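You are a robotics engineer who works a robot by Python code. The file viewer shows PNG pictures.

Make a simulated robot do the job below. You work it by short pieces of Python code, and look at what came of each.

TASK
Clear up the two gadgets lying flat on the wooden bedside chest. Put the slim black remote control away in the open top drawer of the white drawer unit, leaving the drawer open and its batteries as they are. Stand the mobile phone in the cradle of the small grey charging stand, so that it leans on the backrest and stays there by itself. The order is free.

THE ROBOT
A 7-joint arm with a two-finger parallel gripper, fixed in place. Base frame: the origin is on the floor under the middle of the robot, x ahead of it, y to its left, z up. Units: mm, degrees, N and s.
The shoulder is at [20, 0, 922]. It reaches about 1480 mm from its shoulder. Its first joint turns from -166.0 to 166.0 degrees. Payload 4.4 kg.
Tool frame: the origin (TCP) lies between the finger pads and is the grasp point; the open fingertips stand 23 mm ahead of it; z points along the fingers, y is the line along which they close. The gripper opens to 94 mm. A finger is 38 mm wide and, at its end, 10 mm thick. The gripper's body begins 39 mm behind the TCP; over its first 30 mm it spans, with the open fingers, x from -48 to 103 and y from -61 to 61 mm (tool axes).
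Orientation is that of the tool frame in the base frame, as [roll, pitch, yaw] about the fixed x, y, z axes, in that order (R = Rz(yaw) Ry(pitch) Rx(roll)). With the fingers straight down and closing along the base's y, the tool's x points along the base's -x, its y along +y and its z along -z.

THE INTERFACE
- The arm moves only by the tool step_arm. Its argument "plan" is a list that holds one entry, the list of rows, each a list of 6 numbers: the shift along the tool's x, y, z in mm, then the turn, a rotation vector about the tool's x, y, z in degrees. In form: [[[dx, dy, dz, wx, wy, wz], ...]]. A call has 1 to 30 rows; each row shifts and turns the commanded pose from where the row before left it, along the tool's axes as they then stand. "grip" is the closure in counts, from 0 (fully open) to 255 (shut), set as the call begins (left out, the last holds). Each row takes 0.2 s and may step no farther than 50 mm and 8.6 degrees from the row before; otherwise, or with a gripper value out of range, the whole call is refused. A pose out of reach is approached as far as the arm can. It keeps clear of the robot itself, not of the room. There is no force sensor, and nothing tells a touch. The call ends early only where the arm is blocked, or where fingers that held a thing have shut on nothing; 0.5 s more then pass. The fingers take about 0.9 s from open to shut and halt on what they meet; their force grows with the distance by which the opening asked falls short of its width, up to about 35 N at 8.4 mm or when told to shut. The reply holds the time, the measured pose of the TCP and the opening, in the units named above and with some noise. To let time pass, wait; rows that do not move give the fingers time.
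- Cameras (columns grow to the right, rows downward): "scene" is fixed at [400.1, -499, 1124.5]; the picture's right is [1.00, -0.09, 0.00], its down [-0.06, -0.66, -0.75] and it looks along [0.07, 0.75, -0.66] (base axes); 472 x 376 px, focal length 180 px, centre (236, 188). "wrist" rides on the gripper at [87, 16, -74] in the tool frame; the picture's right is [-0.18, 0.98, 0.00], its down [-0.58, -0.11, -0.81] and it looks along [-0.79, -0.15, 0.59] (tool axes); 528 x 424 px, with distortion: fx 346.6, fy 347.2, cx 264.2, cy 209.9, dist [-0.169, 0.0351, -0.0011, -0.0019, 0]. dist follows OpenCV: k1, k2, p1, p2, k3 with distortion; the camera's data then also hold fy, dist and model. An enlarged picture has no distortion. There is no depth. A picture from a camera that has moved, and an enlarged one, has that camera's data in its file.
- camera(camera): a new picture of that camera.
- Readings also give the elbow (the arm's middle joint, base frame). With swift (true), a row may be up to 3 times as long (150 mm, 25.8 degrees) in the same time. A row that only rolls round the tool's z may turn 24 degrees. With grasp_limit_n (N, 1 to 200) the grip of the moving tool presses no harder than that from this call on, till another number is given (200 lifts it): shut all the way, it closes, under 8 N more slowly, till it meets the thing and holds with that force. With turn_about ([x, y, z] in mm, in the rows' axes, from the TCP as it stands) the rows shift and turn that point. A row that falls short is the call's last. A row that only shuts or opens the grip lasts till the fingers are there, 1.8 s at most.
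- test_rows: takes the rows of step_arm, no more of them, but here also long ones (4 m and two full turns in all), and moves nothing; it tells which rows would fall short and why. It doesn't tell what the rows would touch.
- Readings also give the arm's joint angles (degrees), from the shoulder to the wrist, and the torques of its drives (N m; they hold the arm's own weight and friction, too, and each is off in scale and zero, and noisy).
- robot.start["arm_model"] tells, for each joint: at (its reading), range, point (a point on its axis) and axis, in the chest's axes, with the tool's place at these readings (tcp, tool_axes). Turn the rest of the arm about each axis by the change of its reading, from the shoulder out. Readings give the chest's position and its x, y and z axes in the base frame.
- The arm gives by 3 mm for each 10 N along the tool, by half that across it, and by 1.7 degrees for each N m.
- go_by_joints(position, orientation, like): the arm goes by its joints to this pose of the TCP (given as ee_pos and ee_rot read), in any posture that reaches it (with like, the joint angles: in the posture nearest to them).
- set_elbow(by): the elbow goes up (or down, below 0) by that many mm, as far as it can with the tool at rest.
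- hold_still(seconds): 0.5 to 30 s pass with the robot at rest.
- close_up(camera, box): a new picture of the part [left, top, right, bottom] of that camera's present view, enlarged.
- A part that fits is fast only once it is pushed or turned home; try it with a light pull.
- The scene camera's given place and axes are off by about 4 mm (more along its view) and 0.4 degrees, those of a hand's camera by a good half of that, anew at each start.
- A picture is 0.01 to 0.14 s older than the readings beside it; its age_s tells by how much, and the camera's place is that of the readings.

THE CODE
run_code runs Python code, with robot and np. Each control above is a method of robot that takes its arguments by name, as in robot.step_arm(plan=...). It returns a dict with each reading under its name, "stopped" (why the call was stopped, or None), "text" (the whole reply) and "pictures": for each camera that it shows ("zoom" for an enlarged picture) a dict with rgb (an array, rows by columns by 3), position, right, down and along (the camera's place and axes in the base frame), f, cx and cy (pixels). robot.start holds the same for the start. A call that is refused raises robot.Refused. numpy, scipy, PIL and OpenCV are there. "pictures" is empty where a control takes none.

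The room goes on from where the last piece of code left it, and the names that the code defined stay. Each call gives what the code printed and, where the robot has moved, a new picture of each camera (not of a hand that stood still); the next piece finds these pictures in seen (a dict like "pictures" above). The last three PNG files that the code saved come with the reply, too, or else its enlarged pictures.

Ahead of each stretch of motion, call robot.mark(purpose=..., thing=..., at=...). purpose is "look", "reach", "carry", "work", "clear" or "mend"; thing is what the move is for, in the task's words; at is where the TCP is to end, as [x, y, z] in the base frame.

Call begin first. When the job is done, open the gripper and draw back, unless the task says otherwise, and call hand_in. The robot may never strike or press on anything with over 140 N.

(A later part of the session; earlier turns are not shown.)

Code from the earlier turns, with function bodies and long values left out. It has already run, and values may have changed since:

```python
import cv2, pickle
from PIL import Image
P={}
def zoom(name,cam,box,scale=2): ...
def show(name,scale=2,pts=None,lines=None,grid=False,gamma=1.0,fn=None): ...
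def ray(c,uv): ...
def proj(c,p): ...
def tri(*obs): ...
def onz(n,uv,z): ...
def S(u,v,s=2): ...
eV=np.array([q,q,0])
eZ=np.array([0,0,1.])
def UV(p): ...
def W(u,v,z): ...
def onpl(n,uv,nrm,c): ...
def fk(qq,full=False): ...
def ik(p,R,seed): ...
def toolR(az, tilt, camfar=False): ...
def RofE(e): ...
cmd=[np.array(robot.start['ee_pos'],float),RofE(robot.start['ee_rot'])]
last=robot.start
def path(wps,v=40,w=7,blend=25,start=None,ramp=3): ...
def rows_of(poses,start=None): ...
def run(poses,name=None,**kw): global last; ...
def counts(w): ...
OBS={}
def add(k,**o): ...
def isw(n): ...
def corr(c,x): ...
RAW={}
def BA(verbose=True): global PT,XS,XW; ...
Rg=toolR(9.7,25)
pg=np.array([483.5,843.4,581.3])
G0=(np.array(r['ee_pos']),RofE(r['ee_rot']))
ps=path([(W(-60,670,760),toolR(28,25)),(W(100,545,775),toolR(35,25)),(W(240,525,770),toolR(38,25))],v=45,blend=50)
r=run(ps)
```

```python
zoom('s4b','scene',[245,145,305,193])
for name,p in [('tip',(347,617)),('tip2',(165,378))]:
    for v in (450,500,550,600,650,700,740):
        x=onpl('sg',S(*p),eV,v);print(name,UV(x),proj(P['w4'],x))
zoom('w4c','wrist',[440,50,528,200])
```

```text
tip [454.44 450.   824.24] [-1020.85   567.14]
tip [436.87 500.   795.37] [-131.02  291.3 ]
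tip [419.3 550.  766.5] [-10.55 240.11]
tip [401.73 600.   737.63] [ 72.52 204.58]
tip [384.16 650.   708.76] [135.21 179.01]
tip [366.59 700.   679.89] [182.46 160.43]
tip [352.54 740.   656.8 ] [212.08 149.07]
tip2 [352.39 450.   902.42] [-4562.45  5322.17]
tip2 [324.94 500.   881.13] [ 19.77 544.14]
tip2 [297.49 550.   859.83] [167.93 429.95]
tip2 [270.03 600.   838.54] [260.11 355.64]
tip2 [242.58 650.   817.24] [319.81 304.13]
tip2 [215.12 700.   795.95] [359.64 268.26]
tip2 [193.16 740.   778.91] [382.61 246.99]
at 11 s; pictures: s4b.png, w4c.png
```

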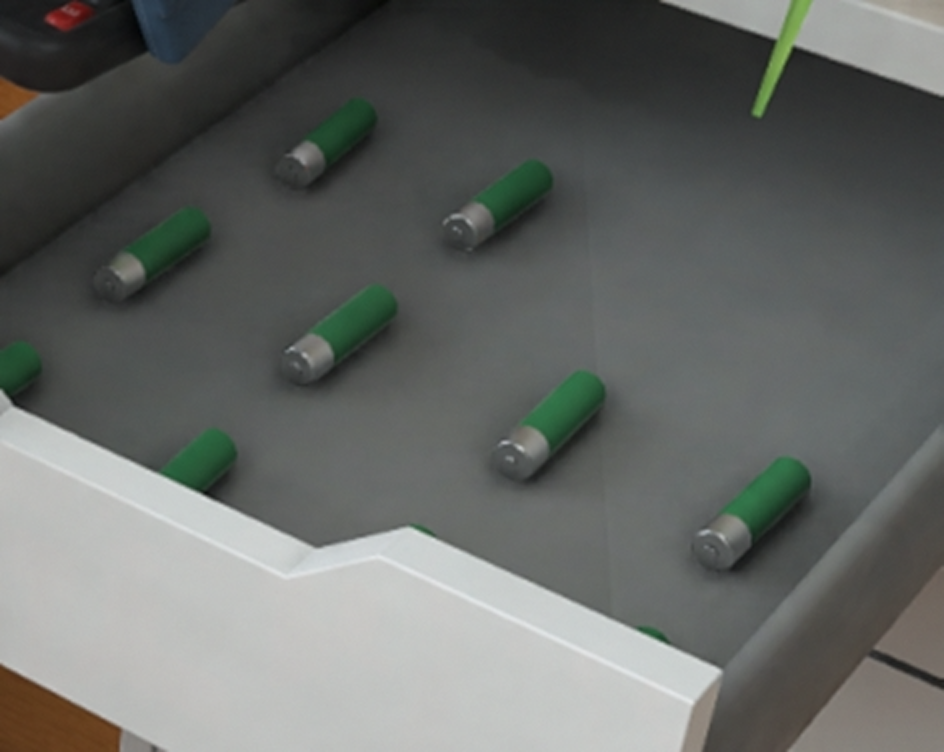

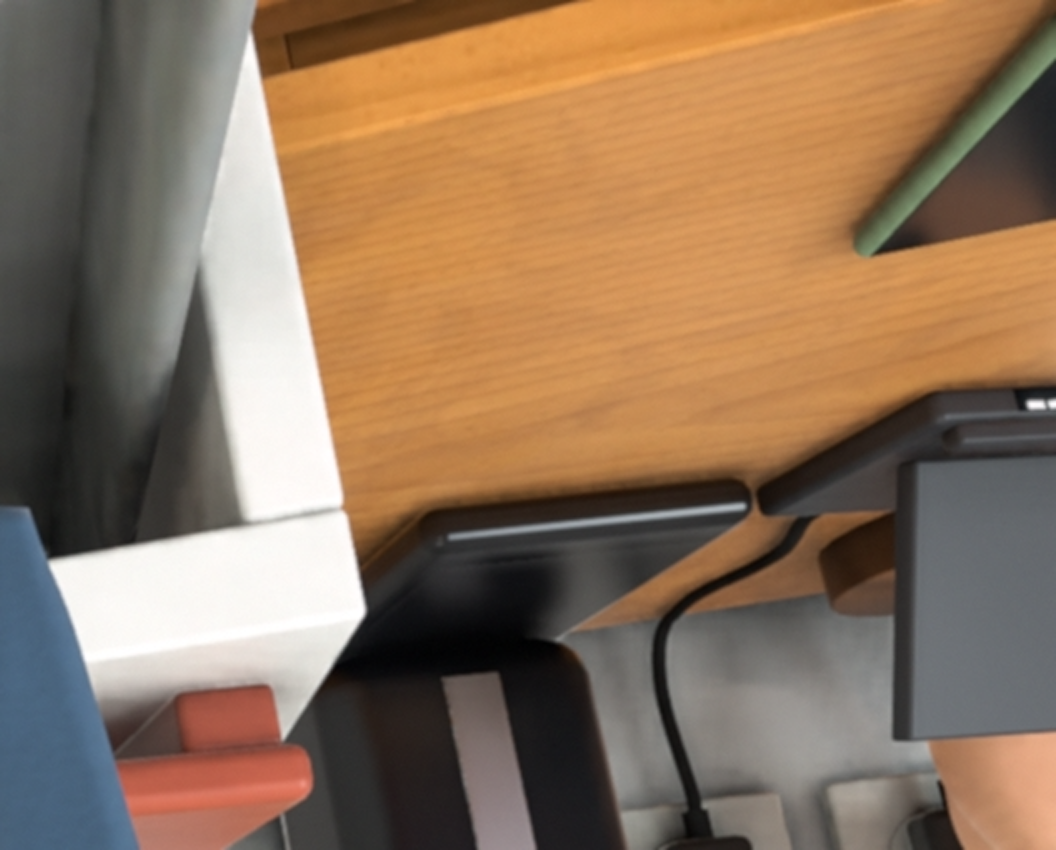

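```python
add('b4',s4b=(711,549),w4a=(314,179));add('b3',s4b=(510,459),w4a=(517,116));add('b2',s4b=(297,365),w4a=(786,21),w4b=(22,34));add('b5',s4b=(291,172),w4b=(341,229))
add('uFL',w4c=(365,611),sa=(722,370));add('uFLlow',w4c=(344,509),sa=(718,421));add('uFR',w4a=(452,660),sg=(582,627))
add('phFR',w4c=(874,255));add('phNR',w3c=(144,77));add('led',w3b=(391,186),w4c=(1047,405));add('dispBL',w3b=(446,140));add('dispBR',w3b=(325,168));add('dispTL',w3b=(452,181));add('dispTR',w3b=(331,209))
add('bkTL',w3b=(628,770),sb=(376,267));add('bkTR',w4c=(912,736),sb=(470,313));add('bkBR',w4c=(915,463),sb=(388,585),w1b=(290,464));add('bkBL',w3b=(558,255),sb=(298,535),w1b=(730,365))
BA()
zb=np.mean([PT[k][2] for k in ('b2','b3','b4','b5')]);print(zb)
for p in [(460,232),(536,177),(587,389),(792,476),(381,302)]: print(UV(onz('s4b',S(*p),zb)))
print('b4 end',UV(onz('w4a',S(436,278),zb)))
print('right wall foot',[UV(onz('w4a',S(*p),zb-7)) for p in [(0,70),(585,455)]],'top',[UV(onz('w4a',S(*p),653)) for p in [(0,295),(450,503)]])
add('trayL',w4c=(311,775),sa=(793,287));print(UV(tri(*OBS['trayL'].items())[0]));del OBS['trayL']
```

```text
wrist [-0.13 -0.22 -1.56 -0.23 -0.2   0.04] scene [ 1.59  0.85  2.71 -0.14  0.6   0.15] cost 13.19646648435142
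chestFL [386.68 798.3  549.88] [-291.06  837.9   549.88] [0.4, 0.2]
chestFLlow [385.8  797.74 530.12] [-291.28  836.89  530.12] [0.4, 0.2]
red [456.3  825.71 569.48] [-261.21  906.52  569.48] [0.2, 0.5, 0.4]
phNL [485.9  664.39 559.65] [-126.21  813.37  559.65] [0.3, 0.2]
phNR [530.42 618.65 560.22] [-62.39 812.51 560.22] [0.2, 0.8, 0.4]
phFR [623.53 712.85 559.18] [-63.16 944.97 559.18] [0.3, 0.0, 0.2]
phFL [578.36 757.25 559.54] [-126.49  944.42  559.54] [0.1, 0.8, 0.3]
logo [587.46 860.41 568.09] [-193.01 1023.8   568.09] [0.4, 0.4, 0.2, 1.0, 0.5, 0.1]
led [647.2  897.33 559.75] [-176.87 1092.14  559.75] [0.5, 0.3, 0.6, 0.1, 0.2, 0.3, 0.1, 0.5]
k1 [473.23 828.72 569.69] [-251.37  920.61  569.69] [0.4, 0.4, 0.5]
k2 [471.37 840.49 569.53] [-261.    927.63  569.53] [0.3, 0.2, 0.1]
k3 [469.31 852.18 569.45] [-270.73  934.44  569.45] [0.0, 0.1, 0.1]
k4 [489.17 831.62 569.7 ] [-242.15  933.94  569.7 ] [0.6, 0.3, 0.0]
k6 [485.35 854.93 569.52] [-261.33  947.72  569.52] [0.1, 0.0, 0.0]
k8 [503.53 845.97 569.67] [-242.14  954.24  569.67] [0.1, 0.1, 0.1]
k9 [501.5  857.71 569.59] [-251.88  961.11  569.59] [0.5, 0.2, 0.0]
k0 [519.92 848.7  569.55] [-232.48  967.76  569.55] [0.2, 0.1, 0.0]
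ok [536.35 851.63 569.56] [-222.94  981.44  569.56] [0.1, 0.1, 0.1]
dispBL [643.11 907.09 553.04] [-186.66 1096.16  553.04] [0.8, 0.6, 0.3, 0.1]
dispBR [651.23 887.2  553.53] [-166.86 1087.83  553.53] [0.8, 0.4, 0.2]
foot [619.41 435.06   3.29] [130.36 745.62   3.29] [0.3, 0.1]
dispTL [642.82 906.93 561.7 ] [-186.75 1095.84  561.7 ] [0.6, 0.1, 0.6]
dispTR [650.98 887.16 562.25] [-167.01 1087.63  562.25] [0.5, 0.2, 0.5]
b4 [721.73 128.49 594.98] [419.48 601.19 594.98] [0.1, 0.1]
b3 [674.2  177.21 595.58] [351.43 602.04 595.58] [0.5, 0.4]
b2 [618.99 232.52 595.01] [273.28 602.11 595.01] [0.7, 0.8, 0.3]
b5 [642.71 349.22 594.93] [207.53 701.4  594.93] [0.0, 0.0]
uFL [619.56 435.71 698.81] [130.   746.18 698.81] [0.2, 0.4]
uFLlow [620.27 436.66 678.39] [129.83 747.36 678.39] [0.5, 0.9]
uFR [876.61 177.44 700.7 ] [494.39 745.33 700.7 ] [0.5, 0.7]
bkTL [682.02 945.88 662.87] [-186.57 1151.1   662.87] [0.1, 0.2]
bkTR [708.93 901.68 660.08] [-136.3  1138.87  660.08] [0.5, 0.6]
bkBR [681.09 880.84 568.11] [-141.25 1104.45  568.11] [0.5, 1.2, 0.4]
bkBL [656.06 933.43 568.48] [-196.13 1123.94  568.48] [0.7, 0.4, 0.3]
595.1234234130786
[273.61 705.19 595.12]
[276.11 753.59 595.12]
[351.76 650.48 595.12]
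[422.4  649.77 595.12]
[275.16 651.03 595.12]
b4 end [421.08 651.06 595.12]
right wall foot [array([464.46, 550.37, 588.12]), array([464.62, 803.39, 588.12])] top [array([455.76, 550.98, 653.  ]), array([455.25, 698.2 , 653.  ])]
[138.23 774.82 721.75]
at 11 s; pictures: none, as the robot has not moved
```

```python
print('pot base',[UV(onz('sg',S(*p),702)) for p in [(416,530),(530,579),(600,562)]])
for z in (845,855,865):print('rim',[UV(onz('sh',S(*p),z)) for p in [(426,258),(734,292),(620,323)]])
root=onpl('sh',S(568,305),eV,822);print('root',UV(root))
leaf=[(302,640),(335,555),(372,465),(410,385),(450,305),(490,240),(520,210),(570,210)]
leaf2=[(90,357),(150,268),(220,190),(300,125),(380,95),(450,100),(520,160)]
Ls=[]
for v in (520,560,600,640,670,700):
    t=onpl('sh',S(*leaf[0]),eV,v);n=np.cross(t-root,eZ);n/=np.linalg.norm(n)
    L=[onpl('sh',S(*p),n,n@root) for p in leaf];Ls.append(L[:5]);print(v,[tuple(UV(p).round().astype(int).tolist()) for p in L])
for v in (600,650,700,740):
    t=onpl('sh',S(*leaf2[0]),eV,v);n=np.cross(t-root,eZ);n/=np.linalg.norm(n)
    L=[onpl('sh',S(*p),n,n@root) for p in leaf2];print('2:',v,[tuple(UV(p).round().astype(int).tolist()) for p in L])
show('w4',2,lines=Ls[1:],fn='o.png')
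zoom('w4d','wrist',[0,200,140,424])
Image.fromarray(cv2.resize(P['w0']['rgb'][200:,:140],None,fx=4,fy=4,interpolation=cv2.INTER_CUBIC)).save('o2.png')
```

```text
pot base [array([365.54, 796.84, 702.  ]), array([449.36, 779.48, 702.  ]), array([476.02, 830.79, 702.  ])]
rim [array([343.65, 814.3 , 845.  ]), array([482.96, 864.92, 845.  ]), array([453.15, 784.24, 845.  ])]
rim [array([354.2 , 782.46, 855.  ]), array([488.49, 831.25, 855.  ]), array([459.75, 753.49, 855.  ])]
rim [array([364.75, 750.63, 865.  ]), array([494.01, 797.59, 865.  ]), array([466.35, 722.73, 865.  ])]
root [418.14 822.   835.53]
520 [(430, 520, 782), (430, 536, 814), (429, 556, 846), (428, 579, 871), (427, 606, 895), (426, 639, 912), (424, 673, 916), (421, 763, 895)]
560 [(416, 560, 759), (417, 575, 794), (417, 593, 829), (417, 614, 857), (417, 638, 884), (417, 667, 904), (417, 697, 909), (418, 773, 892)]
600 [(403, 600, 736), (403, 613, 775), (405, 629, 813), (406, 648, 844), (407, 669, 874), (409, 694, 896), (411, 719, 903), (415, 783, 889)]
640 [(389, 640, 713), (390, 652, 755), (393, 665, 797), (395, 681, 831), (398, 699, 864), (402, 720, 888), (405, 740, 897), (413, 791, 887)]
670 [(378, 670, 695), (381, 680, 741), (384, 692, 785), (387, 706, 822), (391, 721, 857), (396, 738, 883), (401, 755, 893), (412, 797, 885)]
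700 [(368, 700, 678), (371, 708, 726), (375, 718, 774), (380, 730, 813), (385, 742, 850), (391, 756, 877), (396, 770, 889), (410, 803, 884)]
2: 600 [(271, 600, 838), (285, 621, 876), (301, 645, 907), (320, 674, 931), (341, 706, 941), (362, 737, 936), (388, 777, 908)]
2: 650 [(244, 650, 817), (261, 667, 859), (281, 687, 894), (305, 710, 922), (330, 735, 934), (354, 759, 931), (384, 789, 905)]
2: 700 [(216, 700, 795), (238, 713, 843), (262, 728, 882), (290, 745, 913), (320, 762, 928), (348, 779, 927), (381, 800, 902)]
2: 740 [(195, 740, 778), (219, 749, 830), (247, 759, 873), (279, 771, 906), (312, 783, 923), (342, 794, 923), (379, 808, 900)]
at 11 s; pictures: o.png, w4d.png, o2.png
```

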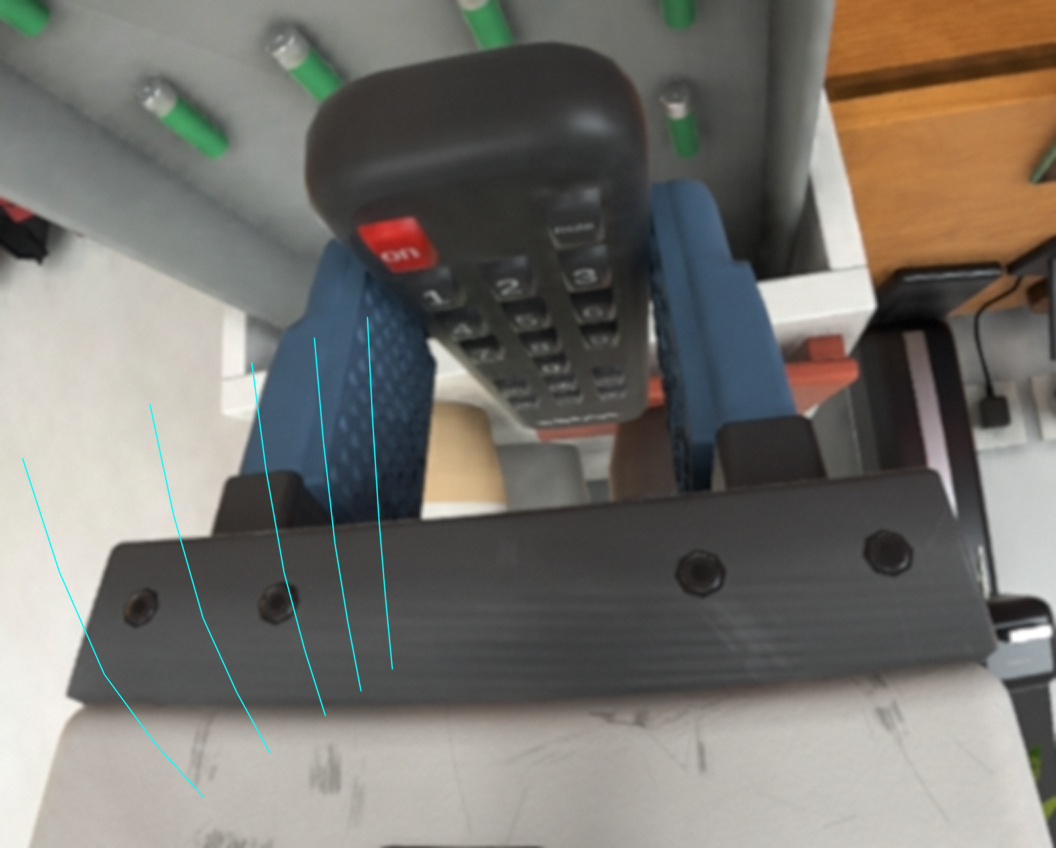

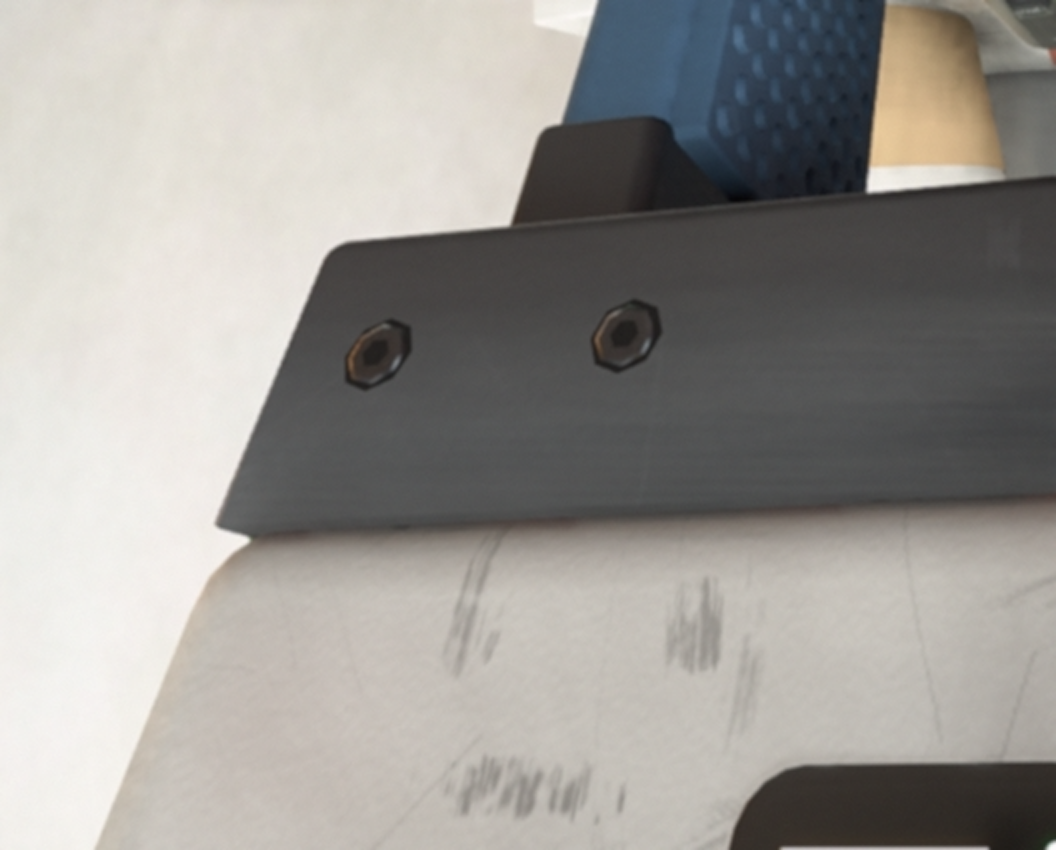

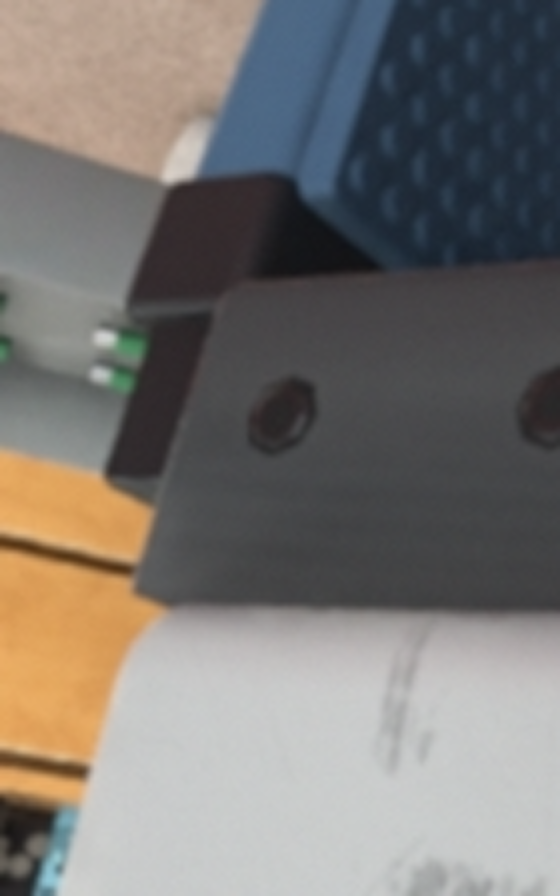

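```python
for uv in [(500,257),(470,272),(458,170)]:
    print('box',[G0[1].T@(onpl('s2a',S(*uv),G0[1][:,1],G0[0]@G0[1][:,1]+y)-G0[0]) for y in (-20,0,20)])
Rd=toolR(30,25);pd_=W(333,712,619.5)
ps=path([(W(305,565,722),Rd)],v=35,ramp=2)
ps2=path([(W(315,622,658),Rd),(W(332,708,646),Rd),(pd_,Rd)],v=25,blend=8,ramp=2,start=ps[-1])
print(robot.test_rows(plan=[rows_of(ps+ps2)])['text'])
robot.mark(purpose='carry',thing='slim black remote control',at=pd_.tolist())
r=run(ps)
P['w5']=robot.camera(camera='wrist')['pictures']['wrist']
zoom('w5a','wrist',[90,90,330,280]);zoom('s5a','scene',[220,80,340,200])
```

```text
box [array([-45.75, -20.  , -48.93]), array([-47.3 ,  -0.  , -40.03]), array([-48.85,  20.  , -31.13])]
box [array([-30.3 , -20.  , -49.99]), array([-31.61,  -0.  , -41.1 ]), array([-32.92,  20.  , -32.22])]
box [array([-45.45, -20.  , -93.95]), array([-47.  ,  -0.  , -85.75]), array([-48.54,  20.  , -77.55])]
every row is in reach
time: 12.7
ee_pos: [616.8, 182.9, 720.6]
ee_rot: [-180.0, 25.0, -149.7]
grip_width: 45.3
joint angles: [-15.3, -7.6, 59.1, 104.2, -90.3, -6.3, 76.8]
joint torques: [-7.48, -27.58, -39.09, -13.38, 1.19, -1.34, 0.14]
elbow: [260.4, 64.7, 1431.8]
joints allow a turn about the tool's z of: [160.0, -320.0]
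chest position: [-0.8, 0.4, 922.1]
chest axes: [[1.0, 0.0, 0.0], [0.0, 1.0, 0.0], [0.0, 0.0, 1.0]]
stopped None err [ 1.62 -0.95 -1.4 ] [-0.  -0.   0.3] UV [306.81 565.47 720.6 ]
at 13 s; pictures: scene, wrist, w5a.png, s5a.png
```

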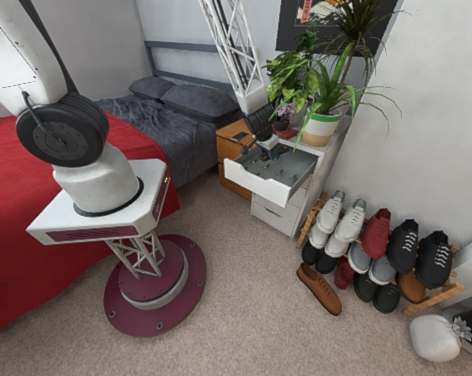

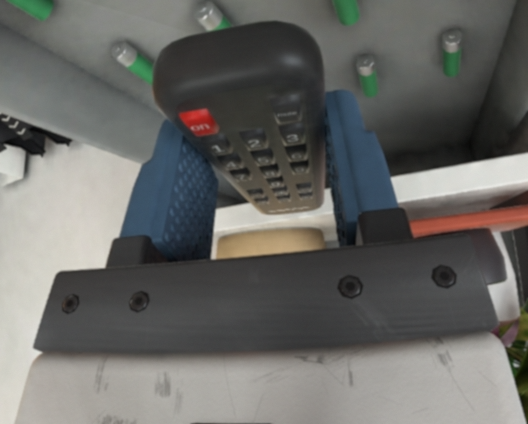

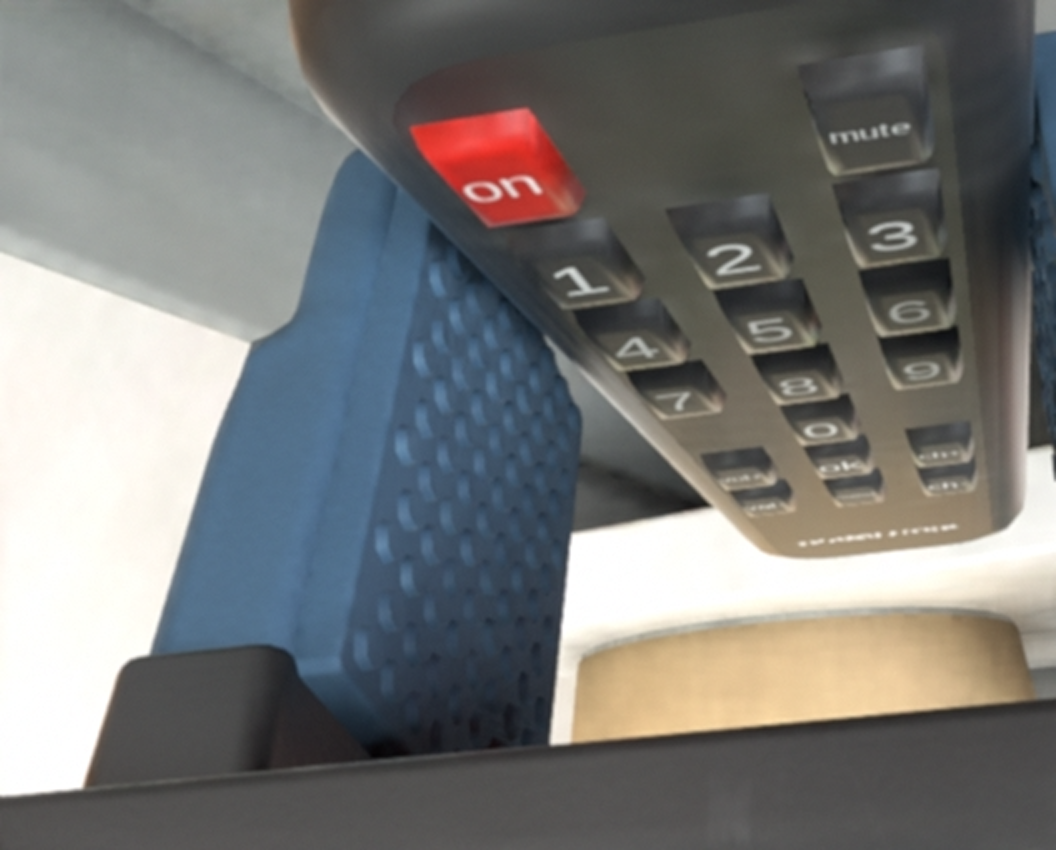

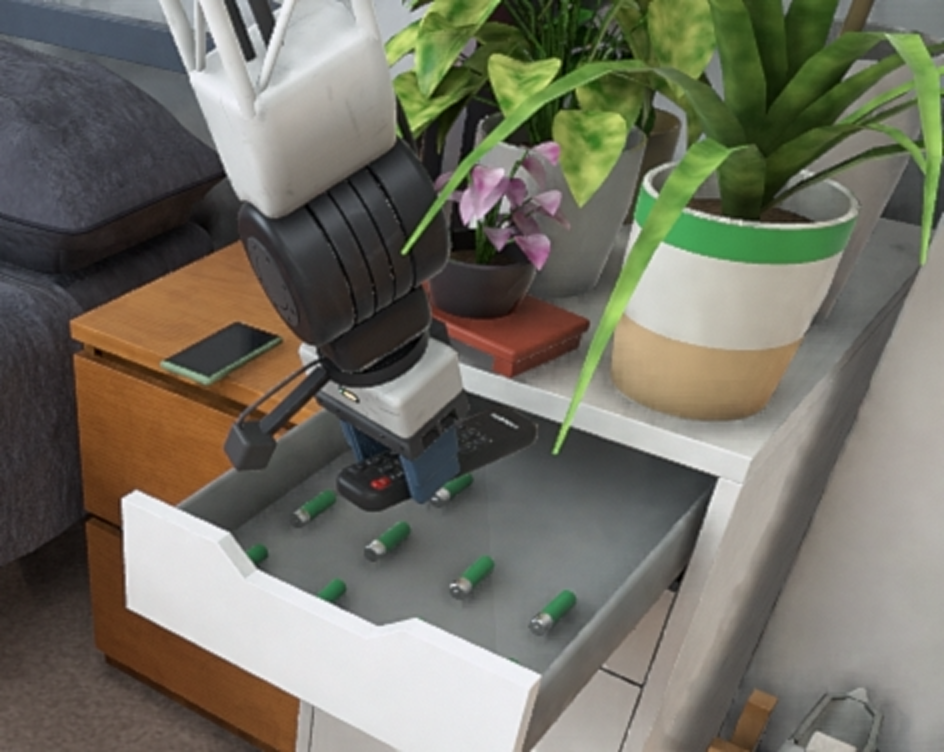

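```python
z=zoom('s5h','scene',[280,80,345,165])
a=cv2.cvtColor(RAW['sh']['rgb'],cv2.COLOR_RGB2GRAY).astype(np.float32);b=cv2.cvtColor(z['rgb'],cv2.COLOR_RGB2GRAY).astype(np.float32)
print('pot shift',cv2.phaseCorrelate(a[60:320,140:440].copy(),b[60:320,140:440].copy()))
zoom('s5b','scene',[240,80,310,136])
zoom('w5b','wrist',[290,0,500,170]);BA(False)
for v in (420,450,480,500,520):
    t=onpl('sh',S(*leaf2[0]),eV,v);n=np.cross(t-root,eZ);n/=np.linalg.norm(n)
    L=[onpl('sh',S(*p),n,n@root) for p in leaf2];print('2:',v,[tuple(UV(p).round().astype(int).tolist()) for p in L])
print('tip px',proj(P['s5b'],t)*2)
qq=np.array(last['joint angles'])
for p,R in [tuple(cmd)]+ps2:
    qq,e=ik(p,R,qq);_,_,pts=fk(qq,True);wr,el=pts[5],pts[3]
    print(UV(p),'wrist',UV(wr),'fore@950',UV(wr+(el-wr)*(950-wr[2])/(el[2]-wr[2])),qq.round())
```

```text
pot shift ((-0.024829992919933375, -0.021718700461235585), 0.9709192201355358)
wrist [-0.13 -0.22 -1.56 -0.23 -0.2   0.04] scene [ 1.59  0.85  2.71 -0.14  0.6   0.15] cost 13.196466482962945
2: 420 [(369, 420, 914), (373, 448, 938), (377, 483, 956), (383, 528, 969), (389, 581, 970), (396, 638, 959), (405, 717, 923)]
2: 450 [(353, 450, 902), (358, 477, 927), (364, 512, 947), (371, 554, 962), (380, 604, 965), (389, 657, 955), (402, 729, 920)]
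2: 480 [(337, 480, 889), (343, 507, 917), (351, 539, 939), (360, 580, 956), (372, 626, 960), (383, 675, 951), (399, 740, 917)]
2: 500 [(326, 500, 880), (333, 526, 910), (342, 558, 934), (353, 596, 951), (366, 641, 956), (379, 686, 948), (397, 747, 915)]
2: 520 [(315, 520, 872), (323, 545, 903), (334, 575, 928), (346, 613, 947), (361, 654, 953), (375, 697, 946), (395, 754, 914)]
tip px [394.9  541.16]
[305. 565. 722.] wrist [285.64 492.76 882.42] fore@950 [267.32 460.45 950.  ] [-15.  -8.  59. 105. -90.  -6.  77.]
[305.86 569.93 716.47] wrist [286.51 497.69 876.89] fore@950 [266.79 462.69 950.  ] [-16.  -7.  60. 103. -90.  -6.  77.]
[307.59 579.78 705.4 ] wrist [288.24 507.54 865.83] fore@950 [265.8  467.15 950.  ] [-16.  -7.  61. 101. -89.  -6.  77.]
[310.19 594.56 688.81] wrist [290.83 522.32 849.23] fore@950 [264.4  473.79 950.  ] [-16.  -6.  63.  98. -89.  -6.  76.]
[312.79 609.42 672.15] wrist [293.44 537.18 832.57] fore@950 [263.11 480.4  950.  ] [-17.  -5.  65.  95. -88.  -5.  76.]
[315.78 625.79 658.64] wrist [296.42 553.55 819.07] fore@950 [263.12 489.93 950.  ] [-17.  -3.  66.  92. -88.  -5.  76.]
[319.94 646.98 654.52] wrist [300.58 574.74 814.94] fore@950 [266.77 508.57 950.  ] [-18.   0.  64.  92. -88.  -5.  77.]
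[324.24 668.72 651.48] wrist [304.88 596.48 811.9 ] fore@950 [270.83 528.29 950.  ] [-18.   4.  61.  91. -88.  -5.  78.]
[328.55 690.54 648.4 ] wrist [309.19 618.3  808.83] fore@950 [274.89 548.06 950.  ] [-19.   7.  58.  91. -89.  -5.  79.]
[331.94 707.47 640.37] wrist [312.58 635.23 800.8 ] fore@950 [276.74 560.65 950.  ] [-19.  10.  56.  89. -89.  -4.  79.]
[332.72 710.87 626.85] wrist [313.36 638.63 787.28] fore@950 [274.42 557.36 950.  ] [-19.  10.  59.  87. -88.  -4.  79.]
[333.  712.  619.5] wrist [313.64 639.76 779.92] fore@950 [273.   554.88 950.  ] [-19.  10.  60.  86. -88.  -4.  78.]
at 13 s; pictures: s5h.png, s5b.png, w5b.png
```

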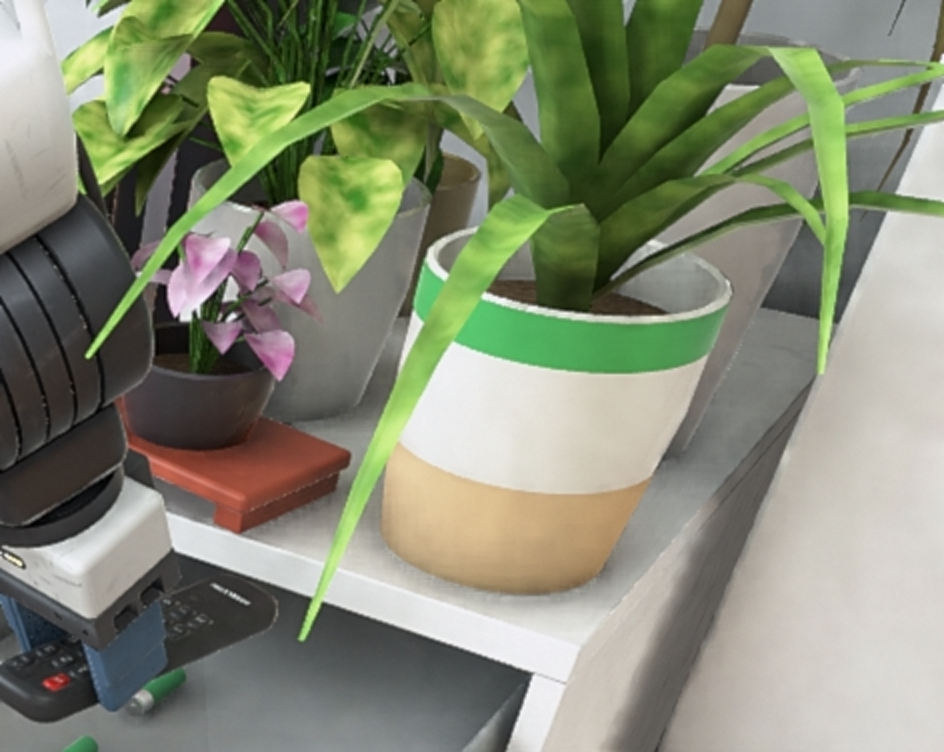

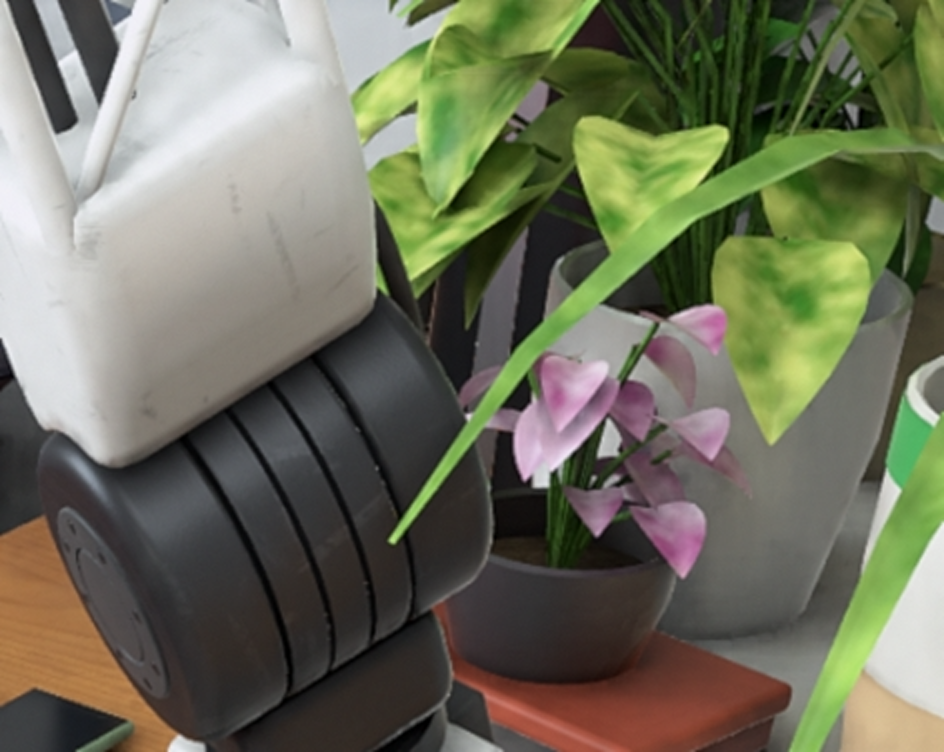

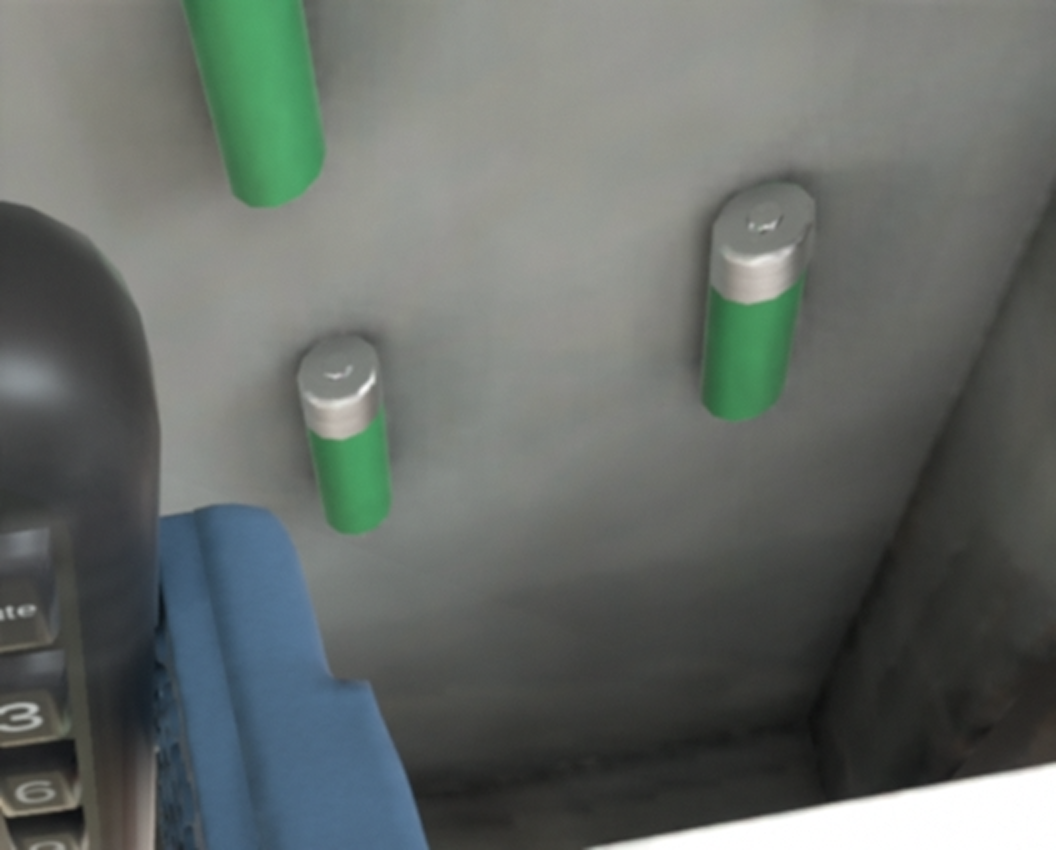

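```python
add('b6',s4b=(460,232),w5b=(338,370));add('b5',w5b=(763,219));BA(False)
print({k:UV(PT[k]) for k in ('b2','b3','b4','b5','b6','uFL','uFR')},'back',UV(onz('w5b',S(812,720),588)))
Rd=toolR(35,25);pd_=W(330,709.5,620.5)
ps=path([(W(308,620,660),toolR(32,25)),(W(329,707,648),Rd),(pd_,Rd)],v=22,blend=7,ramp=3)
robot.mark(purpose='carry',thing='slim black remote control',at=pd_.tolist())
r=run(ps)
P['w6']=robot.camera(camera='wrist')['pictures']['wrist']
zoom('w6a','wrist',[90,90,330,280]);zoom('s6a','scene',[235,115,325,190])
```

```text
wrist [-0.17 -0.88 -2.42 -0.19 -0.24  0.06] scene [ 3.02  2.92 -3.01 -0.18  0.5   0.2 ] cost 17.13536510456237
{'b2': array([273.92, 603.05, 592.13]), 'b3': array([352.8 , 602.88, 592.79]), 'b4': array([421.47, 601.87, 592.28]), 'b5': array([208.33, 703.16, 592.04]), 'b6': array([274.73, 705.82, 592.72]), 'uFL': array([129.24, 748.58, 696.96]), 'uFR': array([496.96, 747.07, 698.94])} back [163.16 984.15 588.  ]
time: 15.8
ee_pos: [735.9, 268.3, 620.5]
ee_rot: [-179.8, 25.0, -145.0]
grip_width: 45.3
joint angles: [-19.0, 9.7, 59.7, 86.3, -90.7, -6.5, 76.1]
joint torques: [-8.19, -43.93, -42.32, -11.99, 1.19, -0.91, 0.51]
elbow: [387.5, 127.4, 1328.9]
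joints allow a turn about the tool's z of: [150.0, -310.0]
chest position: [-0.8, 0.4, 922.1]
chest axes: [[1.0, 0.0, 0.0], [0.0, 1.0, 0.0], [0.0, 0.0, 1.0]]
stopped None err [ 0.86 -0.05  0.  ] [-0.15 -0.1  -0.08] UV [330.64 710.08 620.5 ]
at 16 s; pictures: scene, wrist, w6a.png, s6a.png
```

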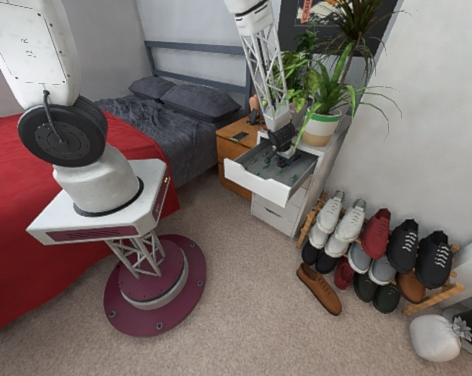

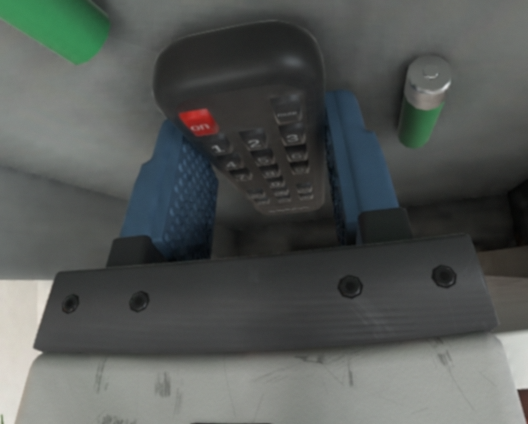

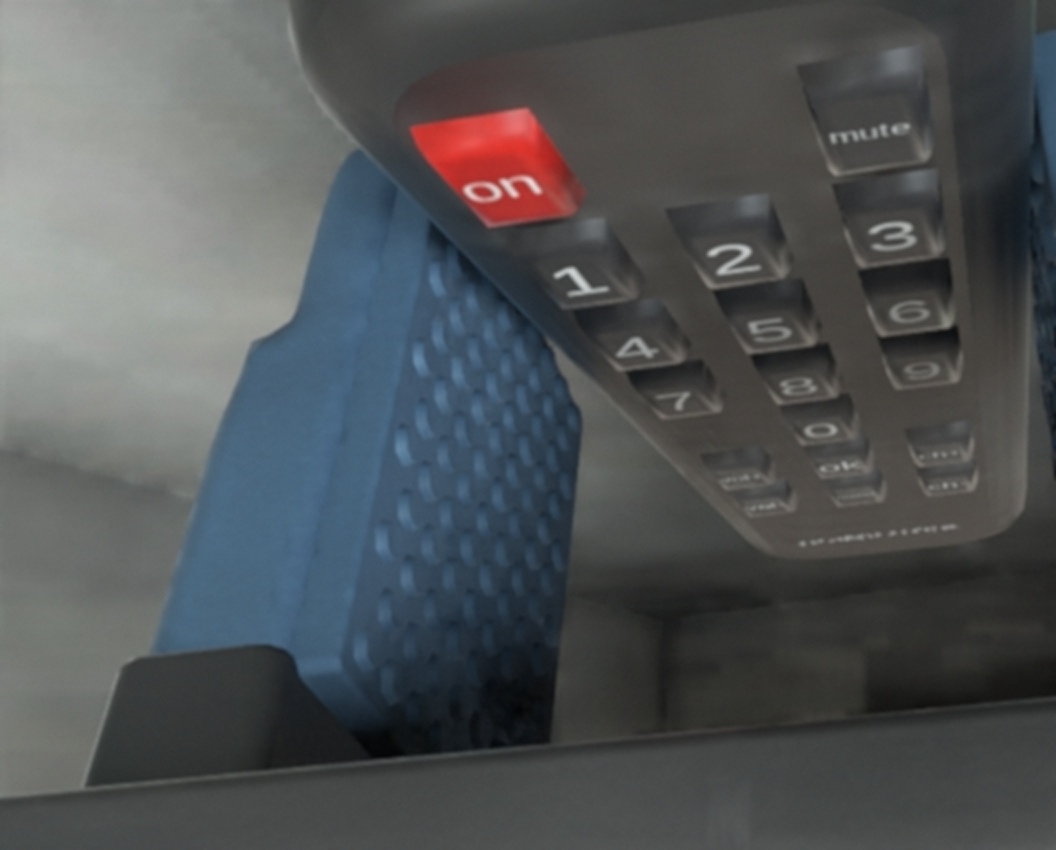

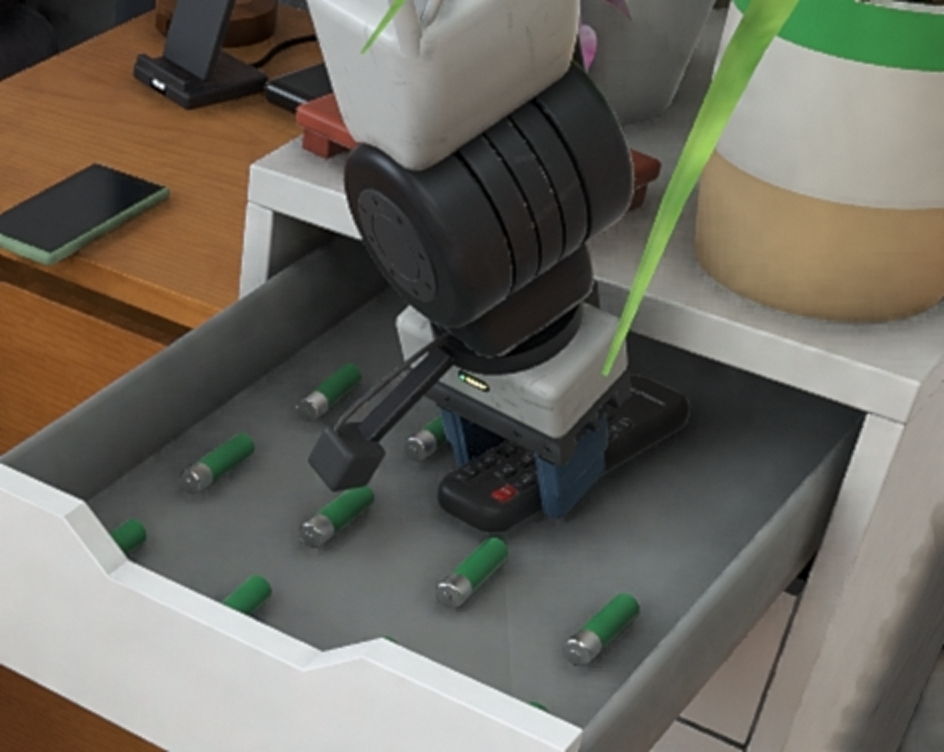

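```python
zoom('w6b','wrist',[370,40,500,160])
OBS['b6']['w6']=(430.5,73.5);BA(False)
print({k:UV(PT[k]) for k in ('b2','b3','b4','b5','b6','uFL','uFR','k2','k0','chestFL','foot')})
```

```text
wrist [-0.36 -0.36 -2.55 -0.16 -0.2   0.09] scene [ 1.64  2.    1.65 -0.13  0.55  0.19] cost 19.215779862506675
{'b2': array([273.31, 601.17, 594.47]), 'b3': array([351.5 , 601.12, 594.92]), 'b4': array([419.64, 600.21, 594.3 ]), 'b5': array([208.54, 700.28, 594.49]), 'b6': array([274.08, 701.88, 595.86]), 'uFL': array([129.8 , 745.56, 698.42]), 'uFR': array([494.68, 744.49, 700.01]), 'k2': array([-261.62,  926.77,  569.42]), 'k0': array([-233.05,  966.94,  569.37]), 'chestFL': array([-291.73,  837.13,  549.7 ]), 'foot': array([129.39, 744.52,   1.98])}
at 16 s; pictures: w6b.png
```

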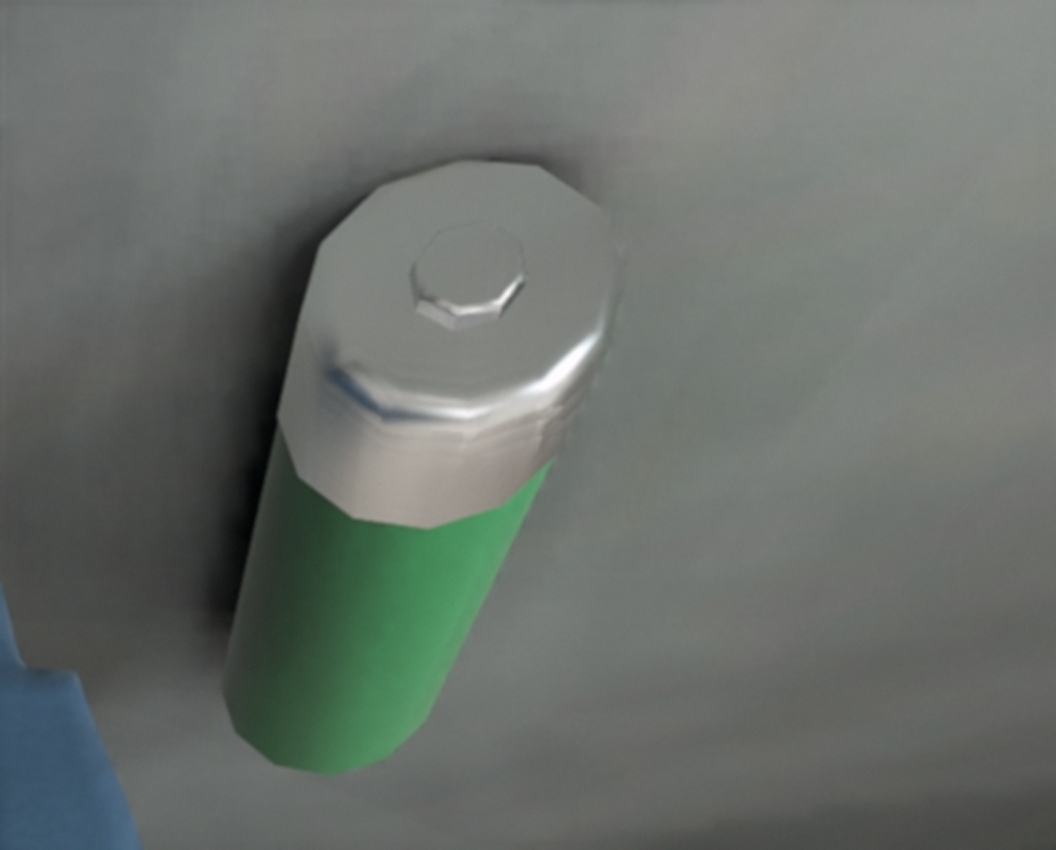

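```python
OBS['b6'].pop('w6');add('b6',w6b=(468,266))
pd2=pd_-[0,0,1.3]
robot.mark(purpose='carry',thing='slim black remote control',at=pd2.tolist())
r=run([(pd2,Rd)])
out=W(302,640,705)
robot.mark(purpose='clear',thing='slim black remote control',at=out.tolist())
r=run([(pd2,Rd)],grip=counts(53))
P['w7']=robot.camera(camera='wrist')['pictures']['wrist'];show('w7',1)
if r['grip_width']>49:
    r=run(path([(W(326.5,690,652),Rd),(out,toolR(33,25))],v=28,blend=12,ramp=2))
    zoom('s8a','scene',[235,115,325,190]);P['w8']=robot.camera(camera='wrist')['pictures']['wrist']
```

```text
time: 16.3
ee_pos: [735.3, 267.8, 617.9]
ee_rot: [-179.8, 25.0, -145.0]
grip_width: 45.3
joint angles: [-19.0, 9.7, 59.9, 86.1, -90.6, -6.5, 76.0]
joint torques: [-7.51, -43.41, -42.82, -15.08, 1.34, -1.15, 0.37]
elbow: [388.5, 126.7, 1327.4]
joints allow a turn about the tool's z of: [150.0, -310.0]
chest position: [-0.8, 0.4, 922.1]
chest axes: [[1.0, 0.0, 0.0], [0.0, 1.0, 0.0], [0.0, 0.0, 1.0]]
stopped None err [ 0.26 -0.55 -1.3 ] [-0.15 -0.1  -0.08] UV [330.57 709.3  617.9 ]
time: 17.3
ee_pos: [735.4, 267.8, 618.0]
ee_rot: [-179.8, 25.0, -145.0]
grip_width: 52.5
joint angles: [-19.0, 9.7, 59.8, 86.2, -90.6, -6.4, 76.0]
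joint torques: [-6.18, -42.47, -41.46, -13.69, 1.46, -1.05, 0.31]
elbow: [390.1, 127.1, 1328.1]
joints allow a turn about the tool's z of: [150.0, -310.0]
chest position: [-0.8, 0.4, 922.1]
chest axes: [[1.0, 0.0, 0.0], [0.0, 1.0, 0.0], [0.0, 0.0, 1.0]]
stopped None err [ 0.36 -0.55 -1.2 ] [-0.15 -0.1  -0.08] UV [330.64 709.37 618.  ]
time: 19.2
ee_pos: [665.6, 239.1, 705.5]
ee_rot: [180.0, 24.8, -146.9]
grip_width: 52.5
joint angles: [-18.8, 1.3, 53.8, 100.4, -92.8, -6.0, 79.7]
joint torques: [-9.04, -34.27, -39.75, -12.92, 1.28, -1.1, 0.24]
elbow: [314.8, 100.7, 1414.3]
joints allow a turn about the tool's z of: [150.0, -320.0]
chest position: [-0.8, 0.4, 922.1]
chest axes: [[1.0, 0.0, 0.0], [0.0, 1.0, 0.0], [0.0, 0.0, 1.0]]
stopped None err [-0.49  0.1   0.5 ] [-0.11  0.17  0.1 ] UV [301.58 639.72 705.5 ]
at 19 s; pictures: scene, wrist, w7.png, s8a.png
```

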